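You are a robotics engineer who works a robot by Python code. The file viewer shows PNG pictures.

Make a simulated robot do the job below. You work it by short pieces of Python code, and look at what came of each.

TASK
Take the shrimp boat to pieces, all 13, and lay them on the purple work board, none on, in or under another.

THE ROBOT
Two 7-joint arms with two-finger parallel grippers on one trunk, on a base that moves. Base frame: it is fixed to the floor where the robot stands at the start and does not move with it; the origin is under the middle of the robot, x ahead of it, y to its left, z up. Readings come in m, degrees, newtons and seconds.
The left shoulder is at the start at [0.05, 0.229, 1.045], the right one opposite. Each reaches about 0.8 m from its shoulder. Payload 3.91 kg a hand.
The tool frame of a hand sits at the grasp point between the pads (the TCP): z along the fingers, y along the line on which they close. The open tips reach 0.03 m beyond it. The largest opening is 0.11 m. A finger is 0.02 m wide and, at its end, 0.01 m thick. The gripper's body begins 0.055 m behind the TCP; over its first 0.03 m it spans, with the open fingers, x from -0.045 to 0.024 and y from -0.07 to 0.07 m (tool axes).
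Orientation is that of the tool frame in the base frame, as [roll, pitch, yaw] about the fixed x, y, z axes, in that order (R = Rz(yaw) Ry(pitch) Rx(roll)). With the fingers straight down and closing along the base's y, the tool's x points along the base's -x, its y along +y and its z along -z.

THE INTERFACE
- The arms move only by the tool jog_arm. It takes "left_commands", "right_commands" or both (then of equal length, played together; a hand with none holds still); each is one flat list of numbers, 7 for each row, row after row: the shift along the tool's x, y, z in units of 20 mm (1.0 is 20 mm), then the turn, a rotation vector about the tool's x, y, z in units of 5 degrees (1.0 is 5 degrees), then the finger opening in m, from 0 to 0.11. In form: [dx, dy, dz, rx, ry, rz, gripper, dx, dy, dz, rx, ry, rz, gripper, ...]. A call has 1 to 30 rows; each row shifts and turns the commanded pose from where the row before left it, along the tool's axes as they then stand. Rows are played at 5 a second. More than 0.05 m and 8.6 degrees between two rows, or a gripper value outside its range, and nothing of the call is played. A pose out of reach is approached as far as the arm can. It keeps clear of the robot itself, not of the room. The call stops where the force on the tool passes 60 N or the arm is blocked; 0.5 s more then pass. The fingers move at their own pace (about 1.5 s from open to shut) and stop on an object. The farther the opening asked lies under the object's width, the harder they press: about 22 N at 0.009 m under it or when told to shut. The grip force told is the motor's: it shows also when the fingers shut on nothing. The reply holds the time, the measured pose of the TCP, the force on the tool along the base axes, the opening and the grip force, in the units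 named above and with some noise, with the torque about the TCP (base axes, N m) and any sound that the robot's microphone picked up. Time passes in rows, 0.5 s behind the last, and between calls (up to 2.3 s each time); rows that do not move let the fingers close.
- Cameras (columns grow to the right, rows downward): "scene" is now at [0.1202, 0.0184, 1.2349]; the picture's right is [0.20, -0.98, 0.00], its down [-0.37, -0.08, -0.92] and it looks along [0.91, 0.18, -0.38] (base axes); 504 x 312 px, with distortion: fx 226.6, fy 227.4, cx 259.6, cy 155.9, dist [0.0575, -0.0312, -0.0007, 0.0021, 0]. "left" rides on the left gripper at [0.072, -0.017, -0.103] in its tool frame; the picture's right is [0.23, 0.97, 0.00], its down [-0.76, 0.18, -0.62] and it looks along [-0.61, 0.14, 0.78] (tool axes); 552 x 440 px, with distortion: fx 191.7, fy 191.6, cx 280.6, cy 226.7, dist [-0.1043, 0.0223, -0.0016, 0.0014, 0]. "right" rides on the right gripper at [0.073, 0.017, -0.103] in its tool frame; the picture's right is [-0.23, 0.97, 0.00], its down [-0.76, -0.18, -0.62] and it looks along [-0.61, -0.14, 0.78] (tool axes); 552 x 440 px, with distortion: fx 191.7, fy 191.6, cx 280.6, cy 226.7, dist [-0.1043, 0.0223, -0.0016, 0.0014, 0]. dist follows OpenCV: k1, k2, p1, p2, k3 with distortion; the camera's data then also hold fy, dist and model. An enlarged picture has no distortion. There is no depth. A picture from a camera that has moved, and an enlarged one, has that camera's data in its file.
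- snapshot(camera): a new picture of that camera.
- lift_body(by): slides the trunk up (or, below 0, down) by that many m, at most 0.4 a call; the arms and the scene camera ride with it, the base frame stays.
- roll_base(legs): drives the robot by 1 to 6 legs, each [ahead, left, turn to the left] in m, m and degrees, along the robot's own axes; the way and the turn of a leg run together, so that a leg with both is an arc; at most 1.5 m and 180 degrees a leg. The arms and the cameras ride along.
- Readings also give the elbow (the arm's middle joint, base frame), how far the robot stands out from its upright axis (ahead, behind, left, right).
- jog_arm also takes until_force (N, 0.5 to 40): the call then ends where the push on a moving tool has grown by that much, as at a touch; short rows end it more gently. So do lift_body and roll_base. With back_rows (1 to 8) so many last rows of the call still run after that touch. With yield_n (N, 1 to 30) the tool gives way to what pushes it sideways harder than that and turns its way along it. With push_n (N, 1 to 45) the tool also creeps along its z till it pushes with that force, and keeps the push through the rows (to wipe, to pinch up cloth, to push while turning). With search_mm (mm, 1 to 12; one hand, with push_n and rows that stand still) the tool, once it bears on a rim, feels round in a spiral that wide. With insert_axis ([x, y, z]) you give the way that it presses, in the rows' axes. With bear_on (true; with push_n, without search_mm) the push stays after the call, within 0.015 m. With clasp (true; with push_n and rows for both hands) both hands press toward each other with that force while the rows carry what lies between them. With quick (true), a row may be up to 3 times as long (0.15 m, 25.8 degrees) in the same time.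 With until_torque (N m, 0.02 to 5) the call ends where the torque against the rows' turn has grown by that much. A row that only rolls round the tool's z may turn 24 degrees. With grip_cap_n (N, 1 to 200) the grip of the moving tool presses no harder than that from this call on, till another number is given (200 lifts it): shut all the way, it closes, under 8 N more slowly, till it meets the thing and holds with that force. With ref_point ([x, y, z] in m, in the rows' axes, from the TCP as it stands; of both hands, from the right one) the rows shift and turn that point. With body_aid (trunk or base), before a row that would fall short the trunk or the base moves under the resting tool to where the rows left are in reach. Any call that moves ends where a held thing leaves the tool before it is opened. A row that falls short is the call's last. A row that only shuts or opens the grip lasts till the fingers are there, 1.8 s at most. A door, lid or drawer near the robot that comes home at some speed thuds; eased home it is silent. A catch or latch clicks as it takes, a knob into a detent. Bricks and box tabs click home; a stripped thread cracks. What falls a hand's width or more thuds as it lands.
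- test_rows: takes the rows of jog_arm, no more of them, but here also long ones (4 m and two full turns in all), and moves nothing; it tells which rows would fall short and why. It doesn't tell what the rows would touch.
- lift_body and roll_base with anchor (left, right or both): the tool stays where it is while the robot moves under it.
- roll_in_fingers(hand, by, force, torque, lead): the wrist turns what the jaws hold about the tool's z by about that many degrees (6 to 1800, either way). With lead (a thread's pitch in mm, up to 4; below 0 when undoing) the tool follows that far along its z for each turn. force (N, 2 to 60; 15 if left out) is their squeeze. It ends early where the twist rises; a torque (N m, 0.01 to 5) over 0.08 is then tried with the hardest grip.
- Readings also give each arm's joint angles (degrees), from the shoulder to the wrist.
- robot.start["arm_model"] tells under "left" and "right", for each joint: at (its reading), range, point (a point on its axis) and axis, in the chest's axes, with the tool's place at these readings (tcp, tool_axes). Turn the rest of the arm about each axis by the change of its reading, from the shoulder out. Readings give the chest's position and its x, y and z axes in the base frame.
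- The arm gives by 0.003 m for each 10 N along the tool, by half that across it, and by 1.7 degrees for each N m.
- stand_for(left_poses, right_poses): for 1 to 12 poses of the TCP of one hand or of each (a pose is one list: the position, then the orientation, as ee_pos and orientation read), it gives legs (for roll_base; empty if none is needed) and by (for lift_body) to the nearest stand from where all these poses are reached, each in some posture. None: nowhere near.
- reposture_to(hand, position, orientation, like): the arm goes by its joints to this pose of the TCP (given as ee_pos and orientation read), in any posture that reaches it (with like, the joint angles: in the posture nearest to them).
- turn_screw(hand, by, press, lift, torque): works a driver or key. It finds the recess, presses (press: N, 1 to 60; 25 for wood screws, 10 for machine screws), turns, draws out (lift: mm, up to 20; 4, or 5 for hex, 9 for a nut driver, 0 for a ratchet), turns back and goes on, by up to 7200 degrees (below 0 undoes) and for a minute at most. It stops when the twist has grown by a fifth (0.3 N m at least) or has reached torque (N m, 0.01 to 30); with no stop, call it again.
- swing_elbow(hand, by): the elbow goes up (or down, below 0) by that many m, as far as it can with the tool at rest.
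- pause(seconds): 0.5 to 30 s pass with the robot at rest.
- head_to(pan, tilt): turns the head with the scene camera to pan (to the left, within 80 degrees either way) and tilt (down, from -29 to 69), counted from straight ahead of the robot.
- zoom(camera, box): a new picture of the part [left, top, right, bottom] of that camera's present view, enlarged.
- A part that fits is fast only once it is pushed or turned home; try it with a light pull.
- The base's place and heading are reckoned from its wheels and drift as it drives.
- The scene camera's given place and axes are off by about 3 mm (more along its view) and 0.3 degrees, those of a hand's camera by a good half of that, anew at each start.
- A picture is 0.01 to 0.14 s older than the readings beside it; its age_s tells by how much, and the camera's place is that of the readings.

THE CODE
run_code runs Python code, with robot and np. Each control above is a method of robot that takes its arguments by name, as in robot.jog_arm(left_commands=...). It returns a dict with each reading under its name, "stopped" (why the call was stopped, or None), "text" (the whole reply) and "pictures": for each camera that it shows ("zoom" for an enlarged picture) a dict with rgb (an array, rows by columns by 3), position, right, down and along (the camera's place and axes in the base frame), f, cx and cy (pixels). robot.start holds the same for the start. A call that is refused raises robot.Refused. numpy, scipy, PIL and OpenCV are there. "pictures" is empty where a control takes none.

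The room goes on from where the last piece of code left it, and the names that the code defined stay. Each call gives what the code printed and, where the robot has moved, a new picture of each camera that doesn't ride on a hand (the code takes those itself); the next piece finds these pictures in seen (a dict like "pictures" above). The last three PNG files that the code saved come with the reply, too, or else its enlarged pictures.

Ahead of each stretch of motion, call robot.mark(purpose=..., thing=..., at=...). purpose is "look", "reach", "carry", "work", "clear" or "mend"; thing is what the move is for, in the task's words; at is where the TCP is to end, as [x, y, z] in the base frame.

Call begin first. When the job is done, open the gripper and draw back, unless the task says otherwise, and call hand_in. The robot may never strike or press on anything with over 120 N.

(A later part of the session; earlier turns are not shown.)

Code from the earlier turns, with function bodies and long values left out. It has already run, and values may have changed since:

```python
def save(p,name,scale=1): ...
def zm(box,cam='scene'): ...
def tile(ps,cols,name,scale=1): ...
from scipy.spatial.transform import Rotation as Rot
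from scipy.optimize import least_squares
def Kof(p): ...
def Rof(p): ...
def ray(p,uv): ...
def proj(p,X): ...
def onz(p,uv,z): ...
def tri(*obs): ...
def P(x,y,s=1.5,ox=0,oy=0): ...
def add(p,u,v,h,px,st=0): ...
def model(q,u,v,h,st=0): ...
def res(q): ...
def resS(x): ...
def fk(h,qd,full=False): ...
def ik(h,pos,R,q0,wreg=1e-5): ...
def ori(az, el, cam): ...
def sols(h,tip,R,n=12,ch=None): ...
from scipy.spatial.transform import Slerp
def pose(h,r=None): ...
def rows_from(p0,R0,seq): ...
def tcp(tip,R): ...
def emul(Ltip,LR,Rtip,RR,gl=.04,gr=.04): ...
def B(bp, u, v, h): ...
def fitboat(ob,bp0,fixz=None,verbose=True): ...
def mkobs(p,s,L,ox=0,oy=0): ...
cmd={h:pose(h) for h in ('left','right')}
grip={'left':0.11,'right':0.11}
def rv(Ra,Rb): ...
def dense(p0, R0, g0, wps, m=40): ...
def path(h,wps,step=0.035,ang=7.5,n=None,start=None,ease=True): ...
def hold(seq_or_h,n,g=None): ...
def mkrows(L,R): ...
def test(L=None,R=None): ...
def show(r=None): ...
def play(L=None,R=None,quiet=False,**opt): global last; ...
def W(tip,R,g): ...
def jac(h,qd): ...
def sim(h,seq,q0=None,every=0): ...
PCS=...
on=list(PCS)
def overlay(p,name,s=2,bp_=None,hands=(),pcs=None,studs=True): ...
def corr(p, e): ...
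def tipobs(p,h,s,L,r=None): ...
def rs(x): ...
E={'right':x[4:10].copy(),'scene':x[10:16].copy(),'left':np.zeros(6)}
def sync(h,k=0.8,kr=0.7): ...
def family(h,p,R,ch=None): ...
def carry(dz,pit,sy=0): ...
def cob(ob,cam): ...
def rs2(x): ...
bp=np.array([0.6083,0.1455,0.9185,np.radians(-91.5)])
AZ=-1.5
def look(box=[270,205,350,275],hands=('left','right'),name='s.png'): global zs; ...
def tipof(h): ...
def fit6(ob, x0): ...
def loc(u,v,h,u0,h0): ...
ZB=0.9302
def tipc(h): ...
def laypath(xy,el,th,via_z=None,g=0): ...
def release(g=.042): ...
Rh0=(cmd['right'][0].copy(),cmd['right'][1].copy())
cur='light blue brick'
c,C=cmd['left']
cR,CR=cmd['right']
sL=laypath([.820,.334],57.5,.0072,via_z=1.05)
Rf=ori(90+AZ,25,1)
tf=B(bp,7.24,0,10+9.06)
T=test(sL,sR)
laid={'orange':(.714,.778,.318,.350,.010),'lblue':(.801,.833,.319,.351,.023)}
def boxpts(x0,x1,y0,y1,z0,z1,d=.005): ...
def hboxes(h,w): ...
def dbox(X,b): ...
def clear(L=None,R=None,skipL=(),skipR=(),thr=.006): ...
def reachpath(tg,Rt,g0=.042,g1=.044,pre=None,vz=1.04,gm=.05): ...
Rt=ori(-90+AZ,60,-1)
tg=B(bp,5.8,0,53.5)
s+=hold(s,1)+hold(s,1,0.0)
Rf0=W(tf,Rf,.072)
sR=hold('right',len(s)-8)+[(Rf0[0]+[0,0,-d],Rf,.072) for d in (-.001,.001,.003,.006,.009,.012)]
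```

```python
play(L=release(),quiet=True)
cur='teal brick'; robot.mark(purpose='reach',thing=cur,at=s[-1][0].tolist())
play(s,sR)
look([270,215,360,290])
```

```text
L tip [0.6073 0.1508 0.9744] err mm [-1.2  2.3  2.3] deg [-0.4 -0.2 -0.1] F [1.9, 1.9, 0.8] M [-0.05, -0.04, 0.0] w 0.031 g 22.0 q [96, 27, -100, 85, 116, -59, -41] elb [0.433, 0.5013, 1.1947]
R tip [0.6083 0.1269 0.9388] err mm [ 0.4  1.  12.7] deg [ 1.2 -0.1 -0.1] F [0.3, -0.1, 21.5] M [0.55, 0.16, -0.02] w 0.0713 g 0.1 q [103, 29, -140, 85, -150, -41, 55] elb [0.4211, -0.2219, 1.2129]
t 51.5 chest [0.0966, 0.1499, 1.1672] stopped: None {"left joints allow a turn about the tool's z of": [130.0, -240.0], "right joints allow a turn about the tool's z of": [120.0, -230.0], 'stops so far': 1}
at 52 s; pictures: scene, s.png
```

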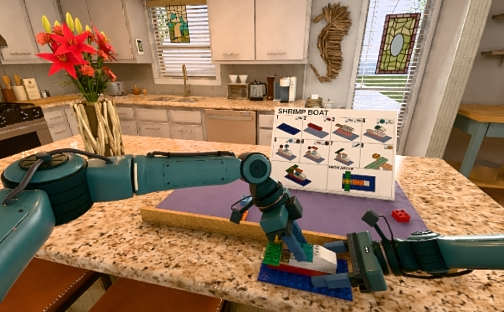

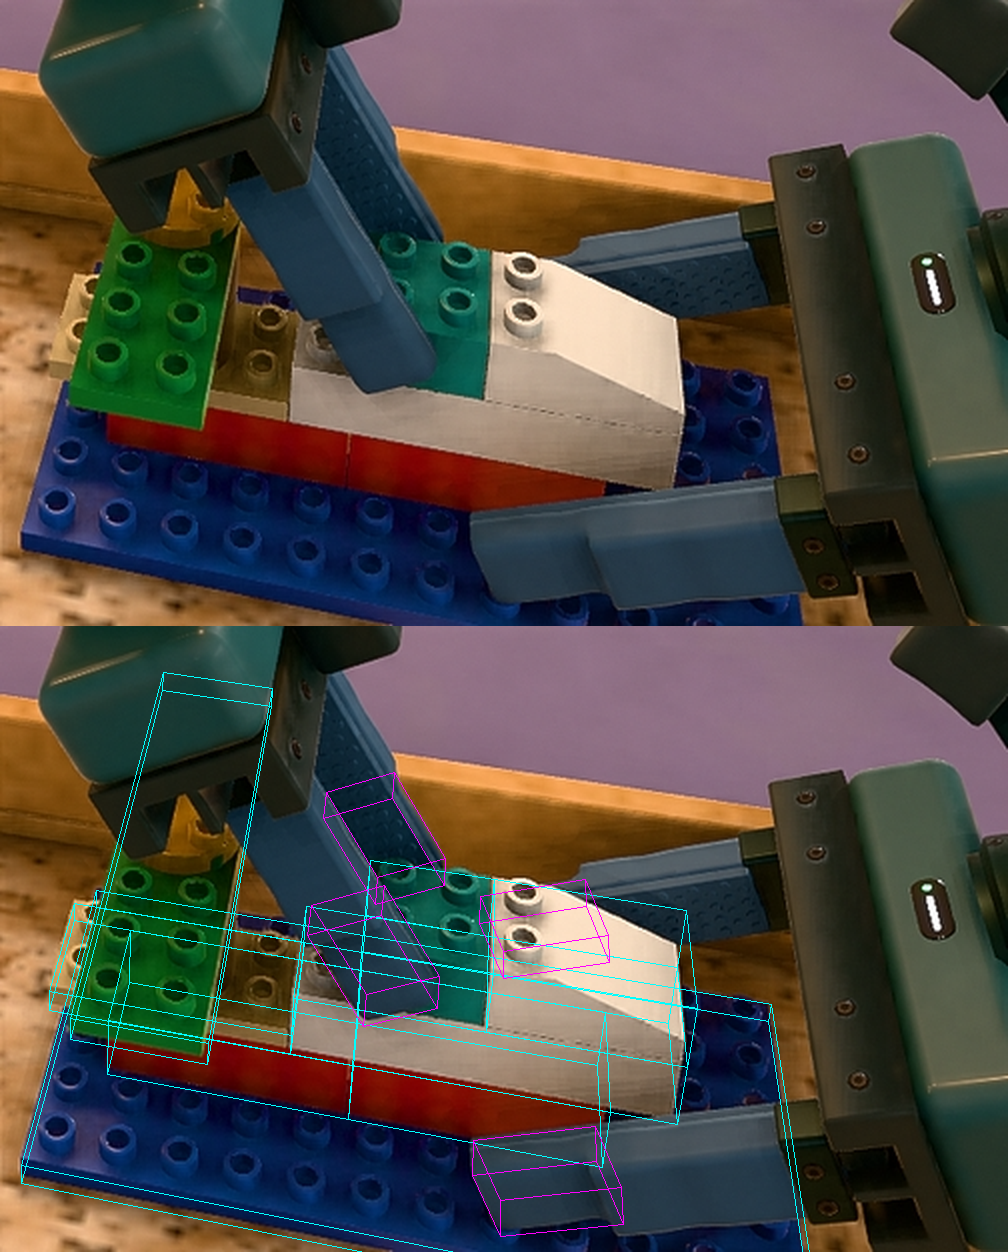

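```python
def pull(steps,dirv=(0,0,1),rot=None,piv=None,lim=34):
    # steps: list of calls, each a list of (mm, deg); rot: axis (base), piv: pivot point
    c,C=cmd['left']; popped=False
    for st in steps:
        s=[]
        for d,a in st:
            Q=Rot.from_rotvec(np.array(rot)*np.radians(a)).as_matrix() if rot is not None else np.eye(3)
            pv=c if piv is None else piv
            s.append((pv+Q@(c-pv)+np.array(dirv)*d/1000,Q@C,0))
        r=play(L=s,quiet=True); F=r['left_ft_force']
        print(st[-1],'FL',F,'ML',r['left_moment'],'FR',r['right_ft_force'],'errL',((pose('left')[0]-cmd['left'][0])*1000).round(1),'w',r['left_width'],r.get('heard'),r['stopped'])
        popped|=bool(r.get('heard'))
        if r['stopped'] or np.linalg.norm(F)>lim: return False
        if popped and np.linalg.norm(F)<3.5: return True
    return False
robot.mark(purpose='work',thing=cur,at=(cmd['left'][0]+[0,0,.012]).tolist())
ok=pull([[(1.5,0),(3,0)],[(4.5,0),(6,0)],[(7.5,0),(9,0)],[(10.5,0),(12,0)],[(14,0),(16,0)]]); print(ok)
look([270,215,360,290])
```

```text
(3, 0) FL [5.1, -0.2, -5.4] ML [-0.03, -0.08, 0.01] FR [-0.3, 0.3, 23.5] errL [-1.3  2.2 -0.6] w 0.031 None None
(6, 0) FL [3.9, 0.3, -9.6] ML [0.23, -0.1, 0.05] FR [-0.7, -0.4, 24.5] errL [-1.3  2.  -3.4] w 0.031 None None
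(9, 0) FL [3.0, 0.6, -9.2] ML [0.16, -0.09, 0.03] FR [-1.5, 0.0, 23.0] errL [-0.1  2.2 -5.4] w 0.031 pop None
(12, 0) FL [-0.3, 2.0, -0.5] ML [0.06, -0.02, 0.0] FR [-0.5, 0.5, 22.9] errL [-2.7  0.8  1. ] w 0.031 None None
True
at 54 s; pictures: scene, s.png
```

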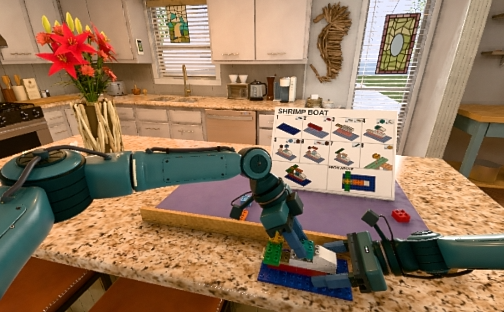

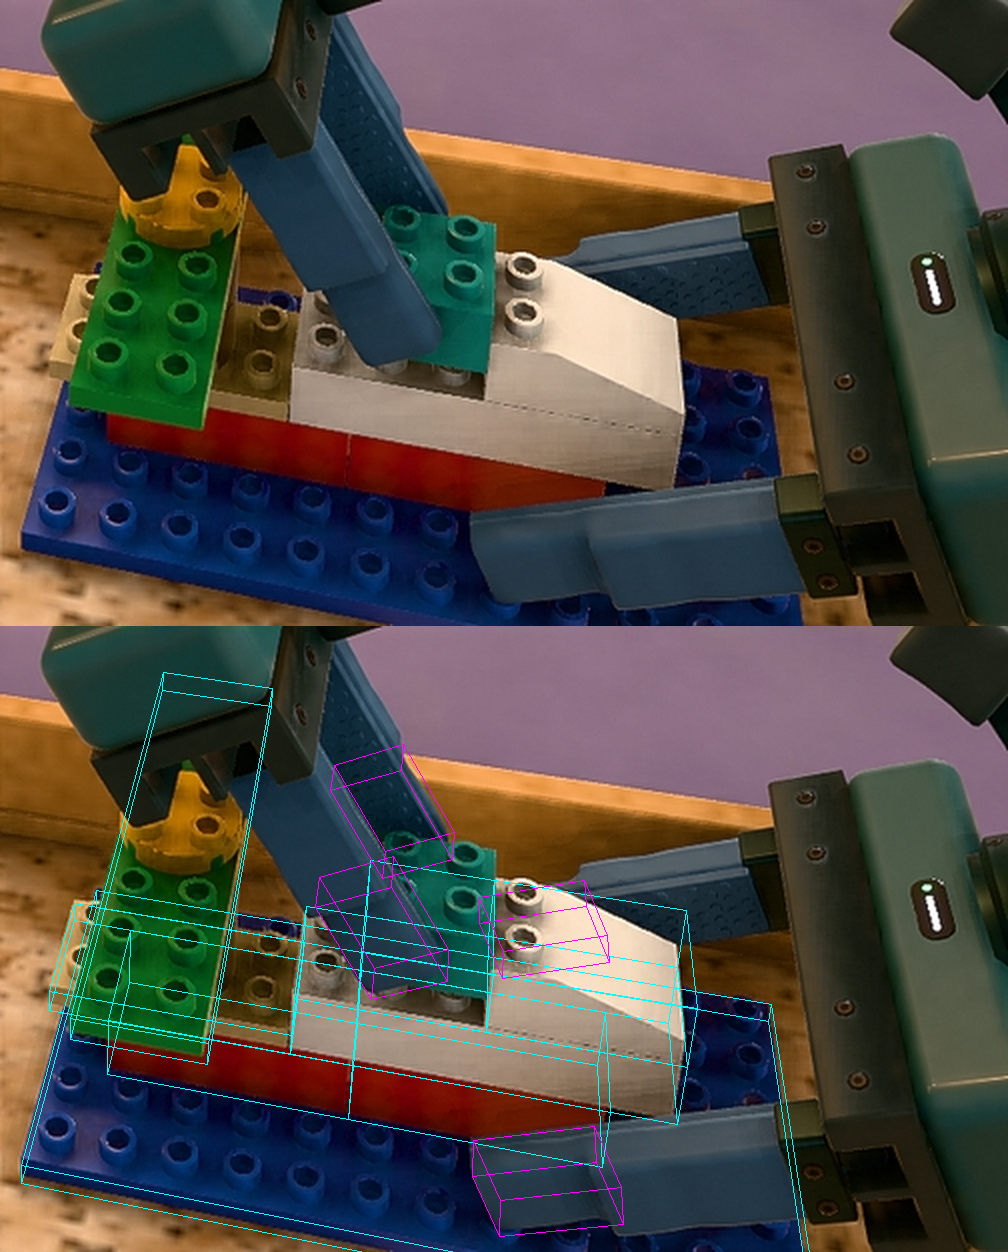

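```python
on.remove('teal')
hist={'left':[],'right':[]}
def learn(h,wp=1.0):
    # the true commanded pose differs from mine by one constant transform: fit it from free-air readings
    p,R=pose(h); hist[h].append([cmd[h][0].copy(),cmd[h][1].copy(),p,R,wp]); c0=np.array([.68,.2,1.0])
    def rs(x):
        Q=Rot.from_rotvec(x[3:]).as_matrix(); out=[x[:3]/.003,x[3:]/.006]
        for cp,cR,mp,mR,w in hist[h]: out+=[w*(c0+Q@(cp-c0)+x[:3]-mp)/.0009,w*rv(mR,Q@cR)/.005]
        return np.concatenate(out)
    x=least_squares(rs,np.zeros(6),x_scale=.001).x; Q=Rot.from_rotvec(x[3:]).as_matrix()
    for e in hist[h]: e[0]=c0+Q@(e[0]-c0)+x[:3]; e[1]=Q@e[1]
    cmd[h]=(hist[h][-1][0].copy(),hist[h][-1][1].copy()); print('learn',h,(x[:3]*1000).round(1),np.degrees(x[3:]).round(2))
learn('left',.7)
sL=laypath([.802,.228],60,.0098,via_z=1.045)
clear(sL,None); T=test(sL); print(len(sL),T)
if T.startswith('every'):
    robot.mark(purpose='carry',thing=cur,at=sL[-1][0].tolist()); play(sL)
    save(zm([235,160,315,220]),'s.png',2)
```

```text
learn left [-2.2  0.6  0.9] [-0.01 -0.03 -0.08]
close: [('l', 'cam', 'green', np.float64(-3.5), 18), ('l', 'f1', 'board', np.float64(4.8), 18), ('l', 'f2', 'board', np.float64(4.8), 18)]
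18 every row is in reach
L tip [0.8032 0.2281 0.942 ] err mm [1.1 0.3 1.9] deg [-0.2 -0.2 -0.4] F [-1.1, 1.9, 1.6] M [0.09, -0.02, 0.08] w 0.031 g 22.4 q [100, 7, -123, 52, 96, -50, 47] elb [0.4547, 0.3987, 1.2104]
R tip [0.6082 0.1268 0.9388] err mm [ 0.3  0.9 12.7] deg [ 1.2 -0.1 -0.2] F [0.7, -0.2, 21.0] M [0.53, 0.14, 0.02] w 0.0713 g 0.1 q [103, 29, -140, 85, -150, -41, 55] elb [0.4239, -0.2212, 1.2165]
t 58.1 chest [0.0955, 0.1484, 1.1671] stopped: None {"left joints allow a turn about the tool's z of": [220.0, -130.0], 'stops so far': 1}
at 58 s; pictures: scene, s.png
```

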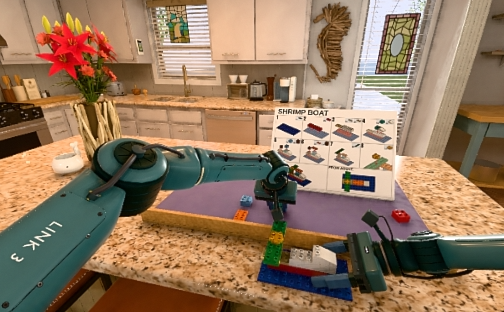

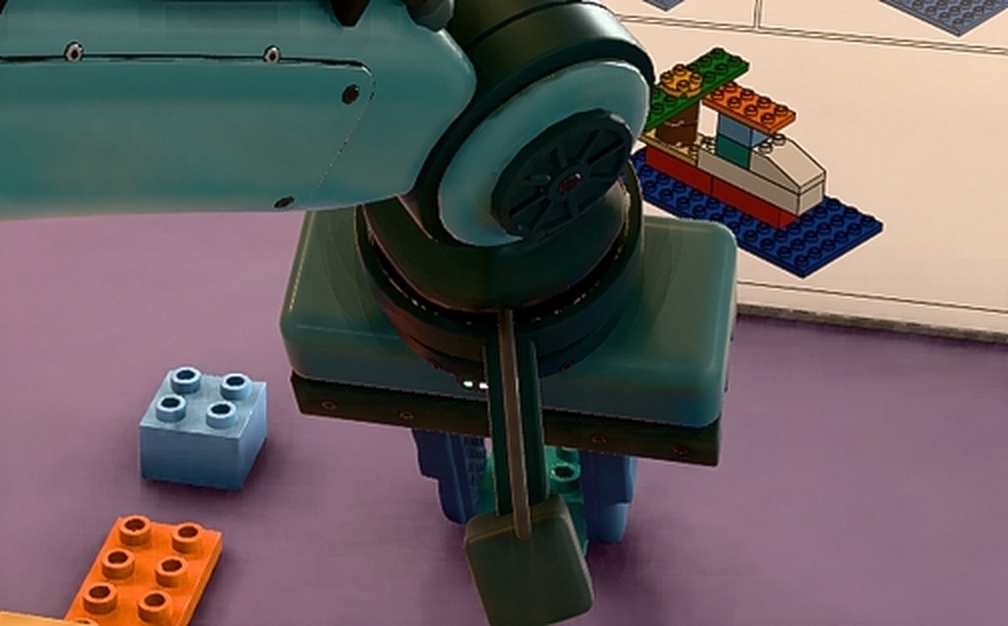

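```python
look([245,195,335,275],hands=('left',))
save(zm([150,20,420,260],'left'),'l.png',2)
```

```text
at 58 s; pictures: s.png, l.png
```

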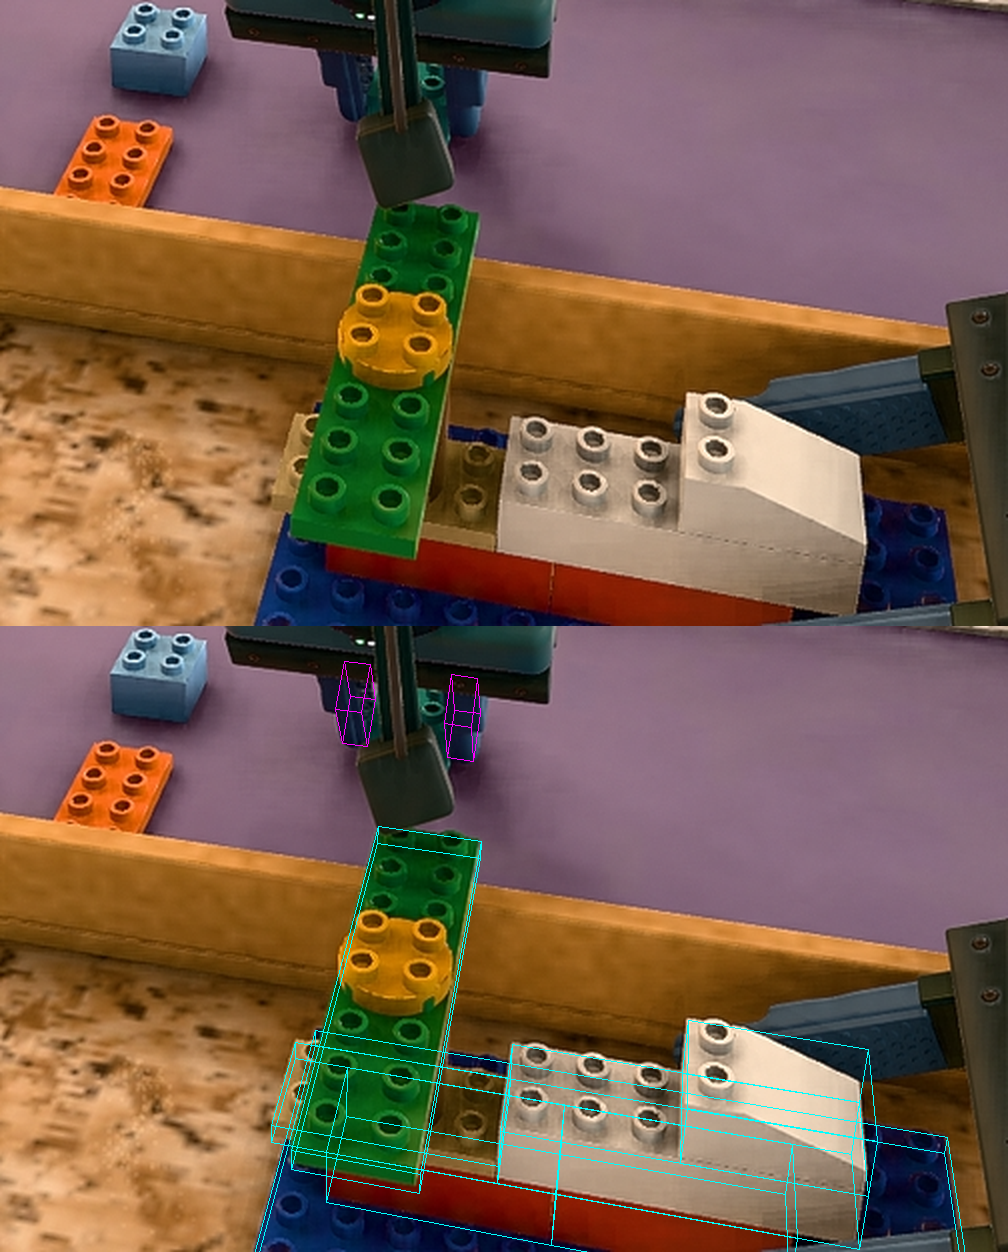

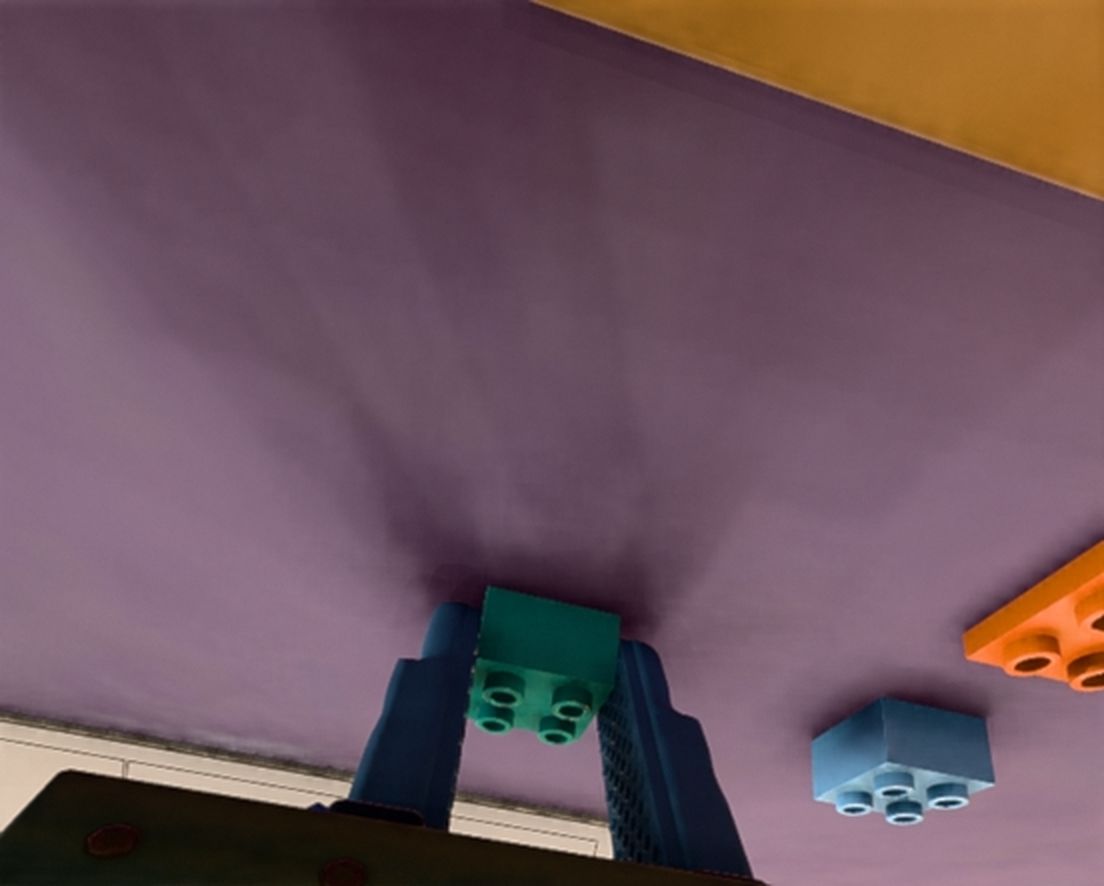

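```python
laid['teal']=(.791,.823,.212,.244,.023)
import io,contextlib
_clear=clear
def okclear(L=None,R=None,allow=(),minmm=1.5,**kw):
    buf=io.StringIO()
    with contextlib.redirect_stdout(buf): _clear(L,R,**kw)
    items=eval(buf.getvalue().split('close:')[1],{'np':np}); items=[(a,b,c,float(d),e) for a,b,c,d,e in items]
    bad=[i for i in items if i[3]<minmm and not any(i[0]==a[0] and i[1].startswith(a[1]) and i[2]==a[2] for a in allow)]
    T=test(L,R); print('close',items,'| BAD' if bad else '| ok',bad,'|',T[:300])
    return not bad and T.startswith('every')
learn('left',.6)
Rt=ori(-90+AZ,60,-1); tg=B(bp,7.95,0,53)
s=reachpath(tg,Rt,pre=tg+[0,.010,.06],vz=1.045); s+=hold(s,1)+hold(s,1,0.0)
if okclear(s,None,skipL=('slope','teal'),allow=[('l','cam','green')]): pass
print([ (k,(x[0]+x[1][:,2]*.03).round(3).tolist()) for k,x in enumerate(s)][:6])
_clear(s[2:],None,skipL=('slope','teal')) if False else None
```

```text
learn left [0.2 0.2 0.8] [-0.01 -0.13 -0.11]
close [('l', 'f1', 'white', 3.2, 19), ('l', 'f2', 'white', 3.2, 19)] | ok [] | every row is in reach
[(0, [0.802, 0.228, 0.962]), (1, [0.798, 0.228, 0.993]), (2, [0.792, 0.224, 1.006]), (3, [0.78, 0.217, 1.018]), (4, [0.766, 0.209, 1.029]), (5, [0.749, 0.2, 1.039])]
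at 58 s; pictures: scene
```

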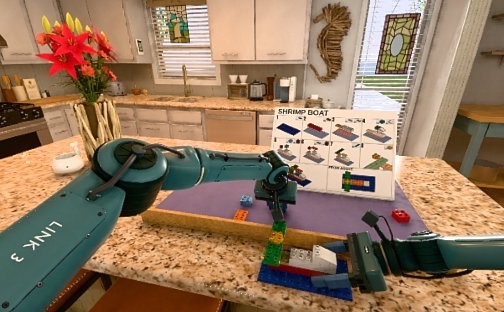

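```python
play(L=release(),quiet=True)
cur='white slope'; robot.mark(purpose='reach',thing=cur,at=s[-1][0].tolist())
play(s)
look([275,215,365,290])
```

```text
L tip [0.608  0.1137 0.9737] err mm [ 0.6 -0.6  2.2] deg [-0.1  0.2 -0.1] F [-1.7, -1.2, -0.5] M [0.17, 0.07, 0.05] w 0.0312 g 22.1 q [96, 21, -100, 81, 115, -59, -38] elb [0.4445, 0.4707, 1.1942]
R tip [0.6082 0.1267 0.9388] err mm [ 0.3  0.8 12.7] deg [ 1.2 -0.1 -0.2] F [-0.3, -0.3, 20.9] M [0.54, 0.16, 0.01] w 0.0713 g 0.0 q [103, 29, -140, 85, -150, -41, 55] elb [0.4239, -0.2212, 1.2165]
t 63.9 chest [0.0963, 0.1493, 1.1682] stopped: None {"left joints allow a turn about the tool's z of": [130.0, -230.0], 'stops so far': 1}
at 64 s; pictures: scene, s.png
```

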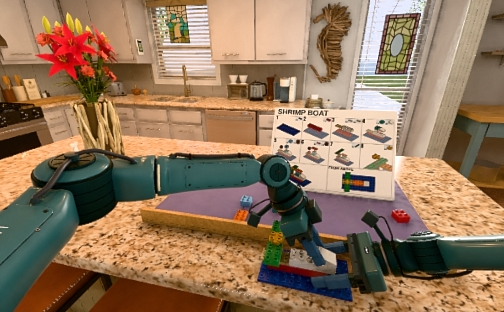

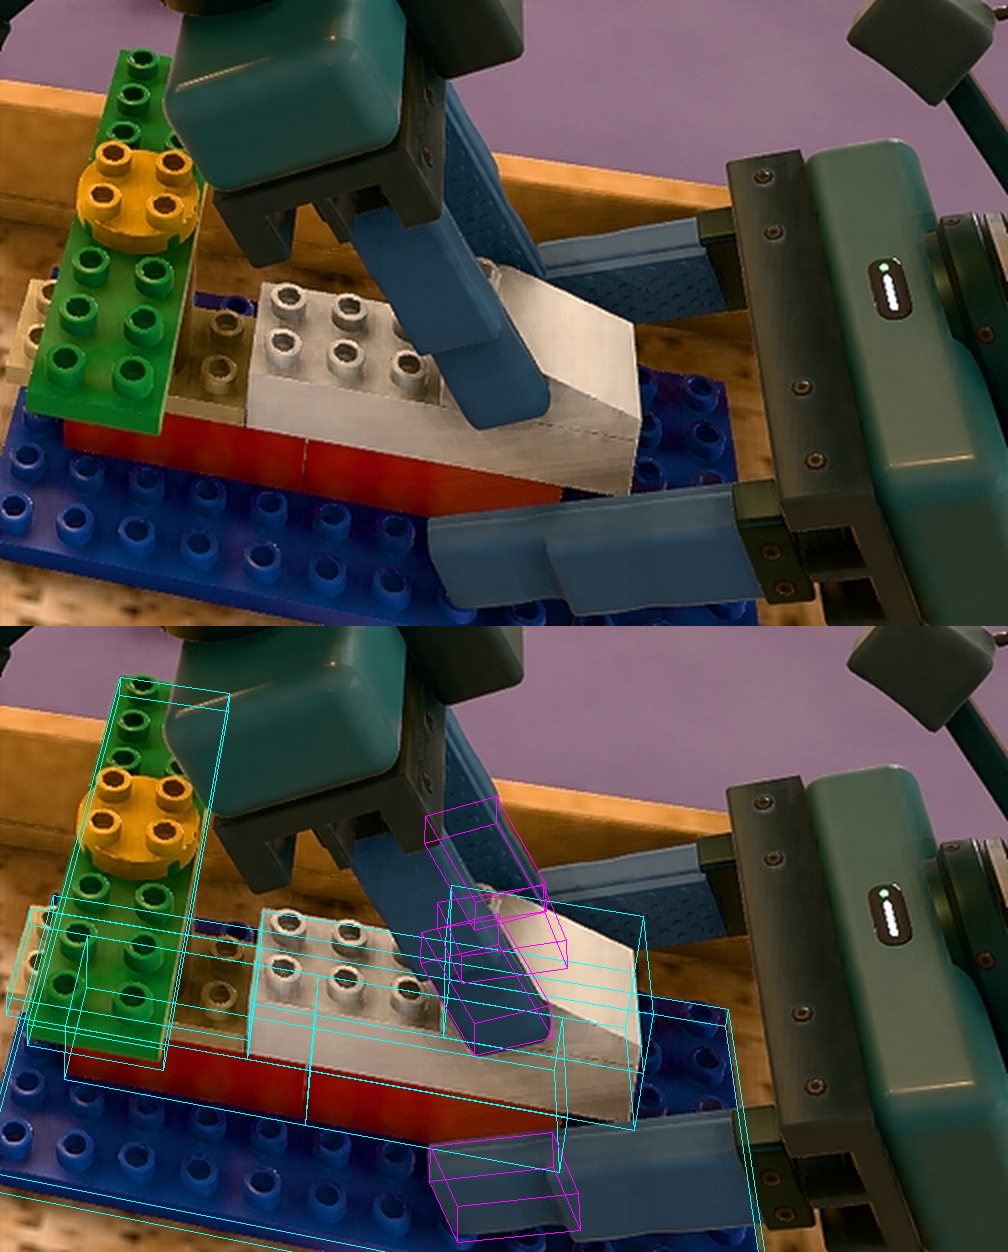

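```python
AX=np.array([np.cos(np.radians(AZ)),np.sin(np.radians(AZ)),0])
robot.mark(purpose='work',thing=cur,at=(cmd['left'][0]+[0,0,.014]).tolist())
Cg=cmd['left'][1].copy()
ok=pull([[(2,.3),(4,.7),(6,1.2),(8,1.6)],[(10,1.6),(12,1.2),(14,.6)],[(16,.3),(18,0)]],rot=AX,piv=B(bp,10,0,44.8)); print(ok)
look([275,210,365,285])
```

```text
(8, 1.6) FL [-3.1, -1.7, -12.0] ML [0.13, 0.01, 0.04] FR [0.3, 0.5, 22.5] errL [-0.9 -1.6 -6.3] w 0.0312 pop None
(14, 0.6) FL [-0.3, 0.0, 1.6] ML [-0.01, -0.02, 0.01] FR [-1.1, -0.6, 22.0] errL [ 1.8 -0.3  0.3] w 0.0312 pop None
True
at 66 s; pictures: scene, s.png
```

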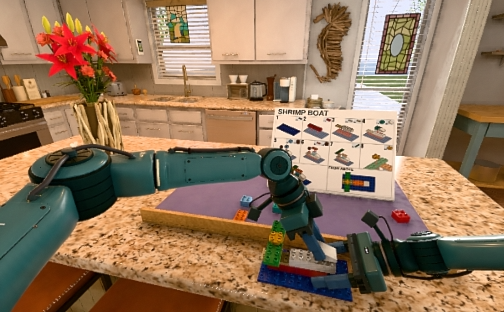

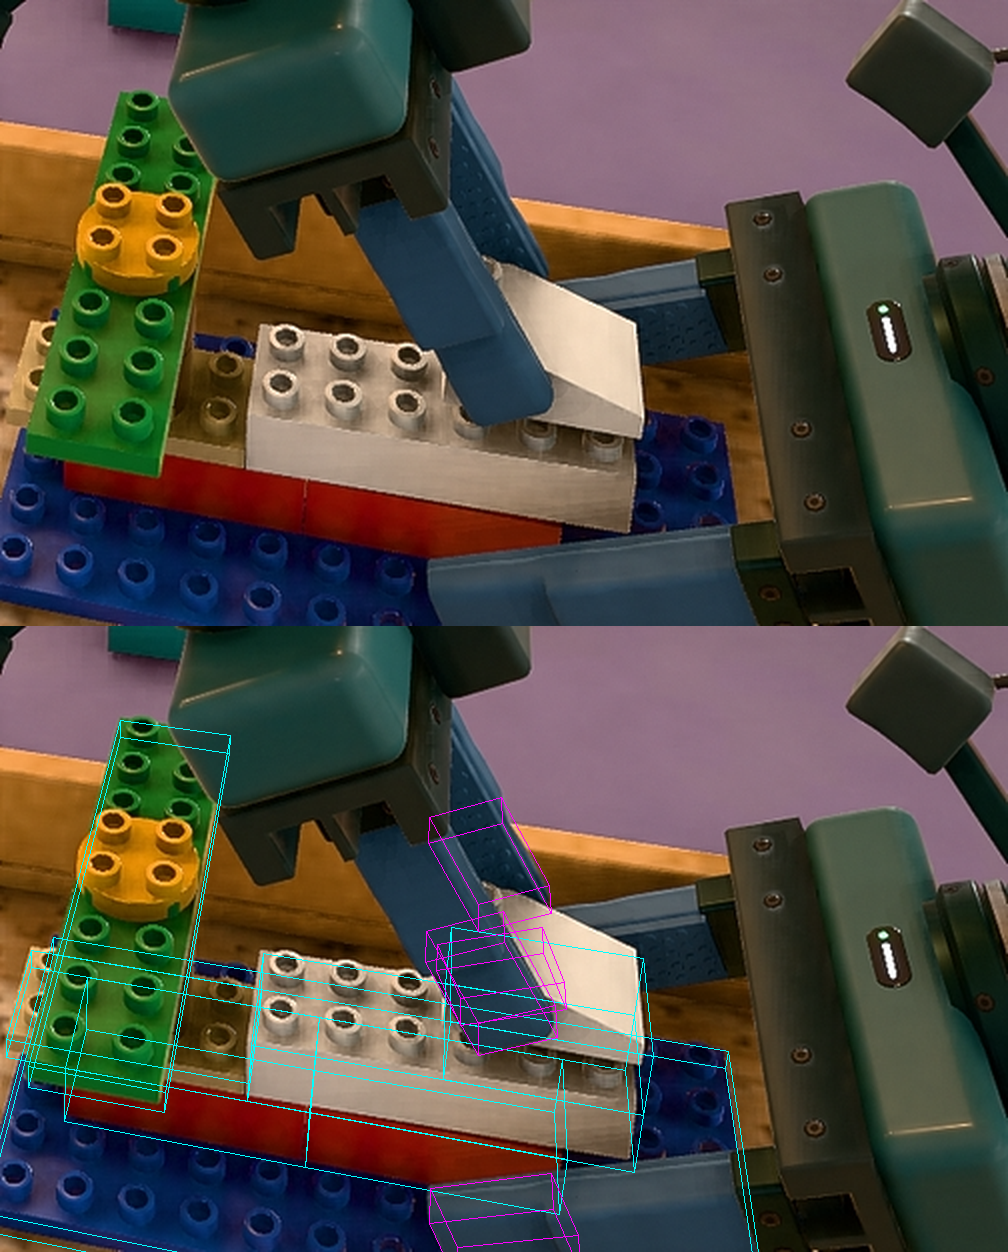

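```python
a=zm([280,245,340,285]); save(a,'s.png',3); b=zm([200,110,370,250],'right'); c_=zm([210,110,350,230],'left'); tile([b,c_],2,'h.png',1.5)
```

```text
at 66 s; pictures: s.png, h.png
```

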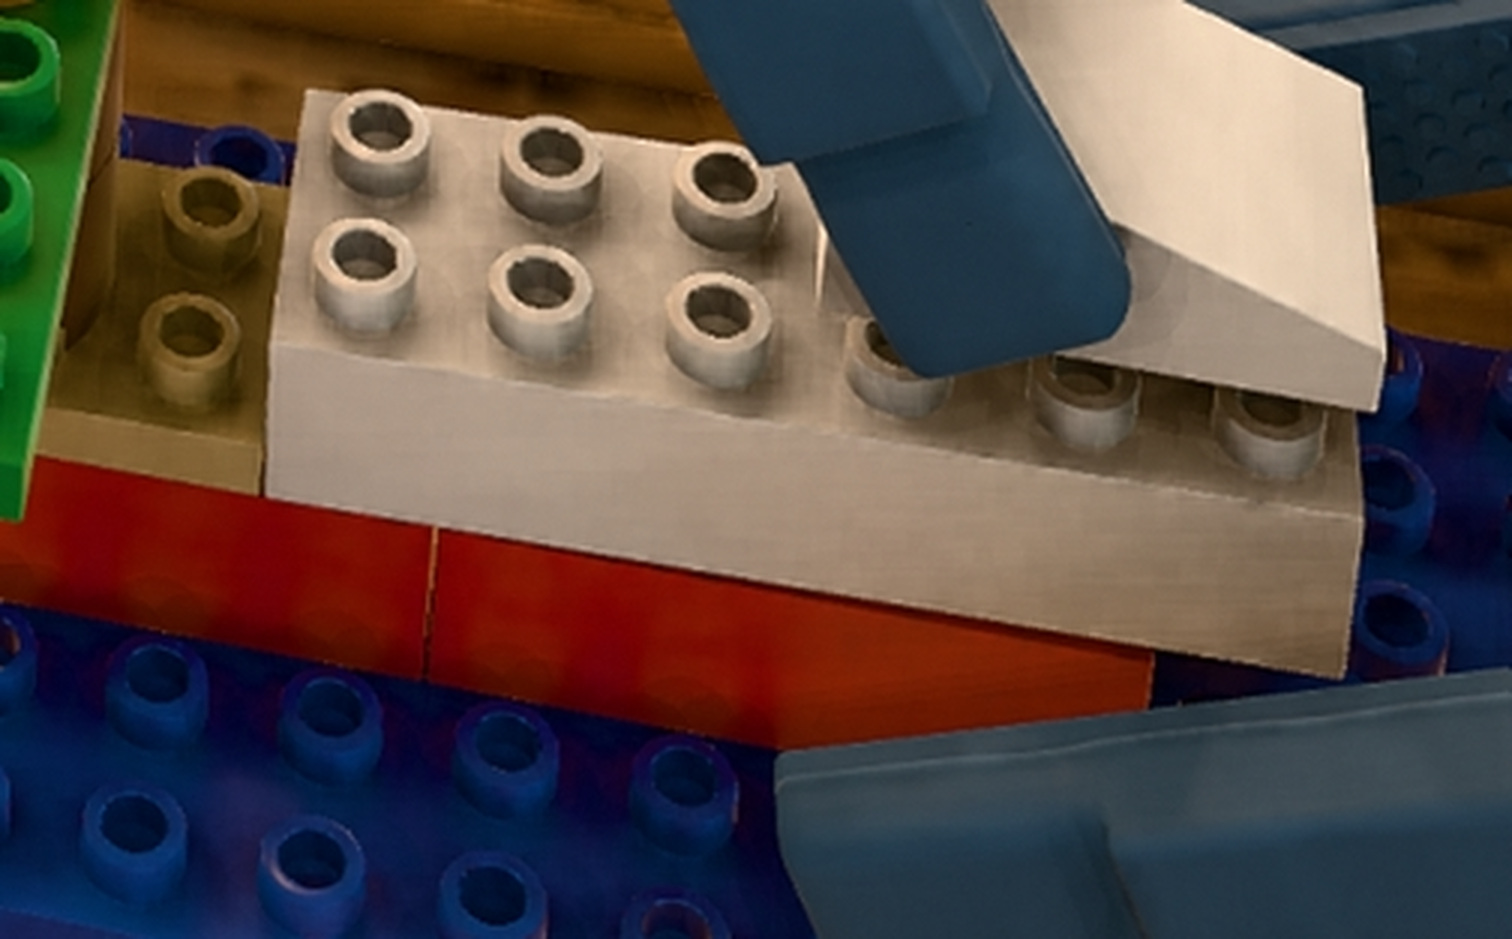

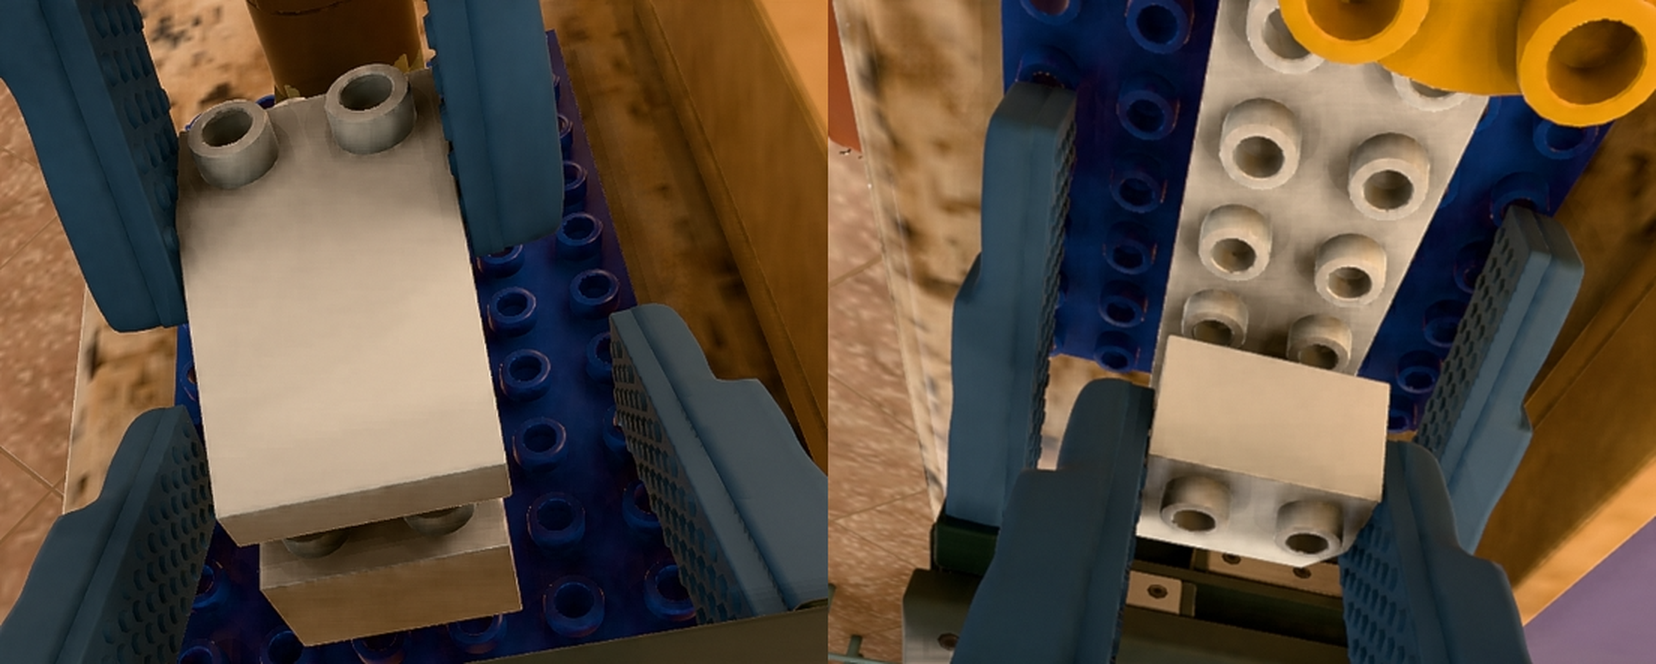

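```python
on.remove('slope'); learn('left',.8)
sL=laypath([.811,.281],60,.0088,via_z=1.045)
if okclear(sL,None):
    robot.mark(purpose='carry',thing=cur,at=sL[-1][0].tolist()); play(sL)
    save(zm([215,160,295,220]),'s.png',2)
```

```text
learn left [ 0.7 -0.1  0.2] [-0.04 -0.02  0.01]
close [('l', 'f1', 'board', 3.8, 18), ('l', 'f2', 'board', 3.8, 18)] | ok [] | every row is in reach
L tip [0.813  0.2817 0.9393] err mm [1.9 0.8 0.2] deg [-0.1 -0.3 -0.2] F [-0.5, 0.8, 4.0] M [0.08, 0.02, 0.01] w 0.0312 g 21.8 q [99, 12, -122, 52, 96, -48, 42] elb [0.4524, 0.4268, 1.2058]
R tip [0.6082 0.1268 0.9387] err mm [ 0.2  0.9 12.7] deg [ 1.  -0.1 -0.3] F [-0.1, 0.2, 20.8] M [0.48, 0.14, -0.03] w 0.0713 g 0.1 q [103, 29, -139, 85, -150, -41, 55] elb [0.4186, -0.2211, 1.2167]
t 69.9 chest [0.0959, 0.1491, 1.1697] stopped: None {"left joints allow a turn about the tool's z of": [210.0, -130.0], 'stops so far': 1}
at 70 s; pictures: scene, s.png
```

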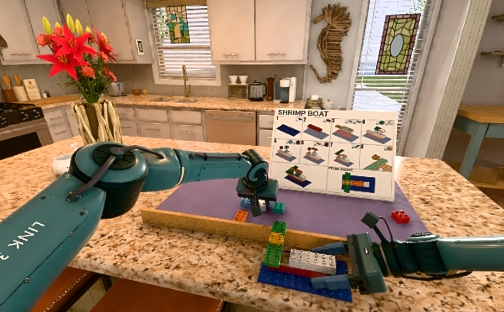

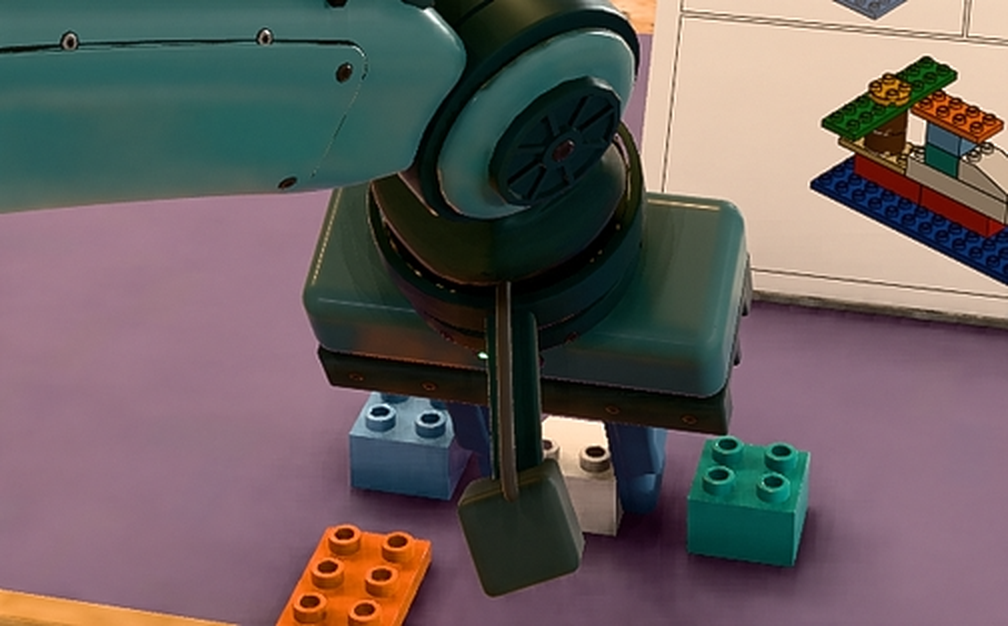

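```python
laid['slope']=(.796,.844,.265,.297,.023)
cmdz=cmd['left'][0].copy()
Rt=ori(-90+AZ,60,-1); tg=B(bp,7.45,0,33.8)
s=reachpath(tg,Rt,g0=.040,pre=tg+[0,.006,.07],vz=1.04); s+=hold(s,1)+hold(s,1,0.0)
if okclear(s,None,skipL=('slope','white')):
    play(L=release(.040),quiet=True)
    cur='long white brick'; robot.mark(purpose='reach',thing=cur,at=s[-1][0].tolist())
    play(s); look([275,220,365,295])
```

```text
close [('l', 'f1', 'redB', 3.2, 20), ('l', 'f2', 'redB', 3.2, 20)] | ok [] | every row is in reach
L tip [0.6058 0.1218 0.9504] err mm [-1.8 -0.6 -1.9] deg [ 0.2  0.1 -0.2] F [-0.5, -0.1, 0.4] M [0.01, 0.05, 0.01] w 0.031 g 21.8 q [93, 22, -100, 82, 113, -57, -40] elb [0.4424, 0.4755, 1.1837]
R tip [0.6084 0.1269 0.9387] err mm [ 0.4  1.  12.7] deg [ 1.1 -0.1 -0.3] F [0.0, -0.2, 21.5] M [0.5, 0.12, -0.05] w 0.0713 g 0.2 q [103, 29, -139, 85, -150, -41, 55] elb [0.4186, -0.2211, 1.2167]
t 75.7 chest [0.0963, 0.1479, 1.1718] stopped: None {"left joints allow a turn about the tool's z of": [130.0, -240.0], 'stops so far': 1}
at 76 s; pictures: scene, s.png
```

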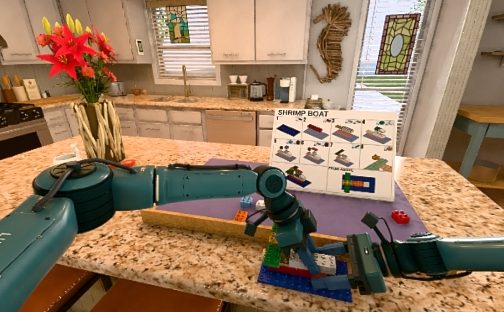

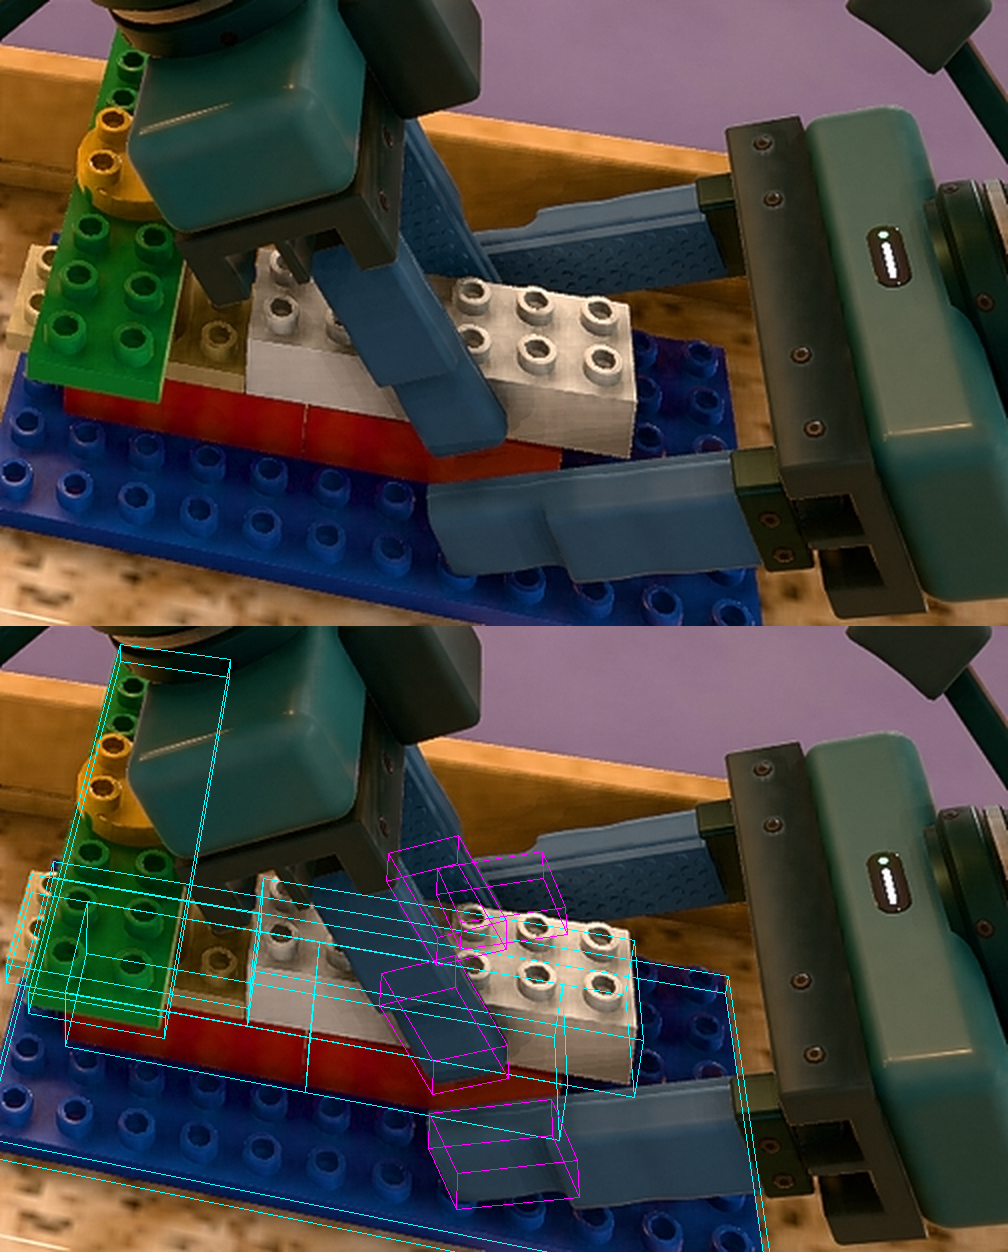

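```python
robot.mark(purpose='work',thing=cur,at=(cmd['left'][0]+[0,0,.016]).tolist())
ok=pull([[(1.5,-.7),(3,-1.4),(4.5,-2),(6,-2.4)],[(8,-2.4),(10,-2.2),(12,-1.8)],[(14,-1.4),(16,-1),(18,-.6)]],rot=AX,piv=B(bp,4,0,25.6)); print(ok)
look([275,215,365,290])
```

```text
(6, -2.4) FL [0.7, -0.6, -19.7] ML [0.19, -0.08, -0.02] FR [0.0, 0.5, 22.8] errL [ 0.4  0.1 -9. ] w 0.0308 None None
(12, -1.8) FL [-0.5, -0.3, -0.5] ML [0.0, 0.01, 0.01] FR [-0.3, 0.0, 23.7] errL [-0.5 -1.6 -1.6] w 0.0308 pop None
True
at 78 s; pictures: scene, s.png
```

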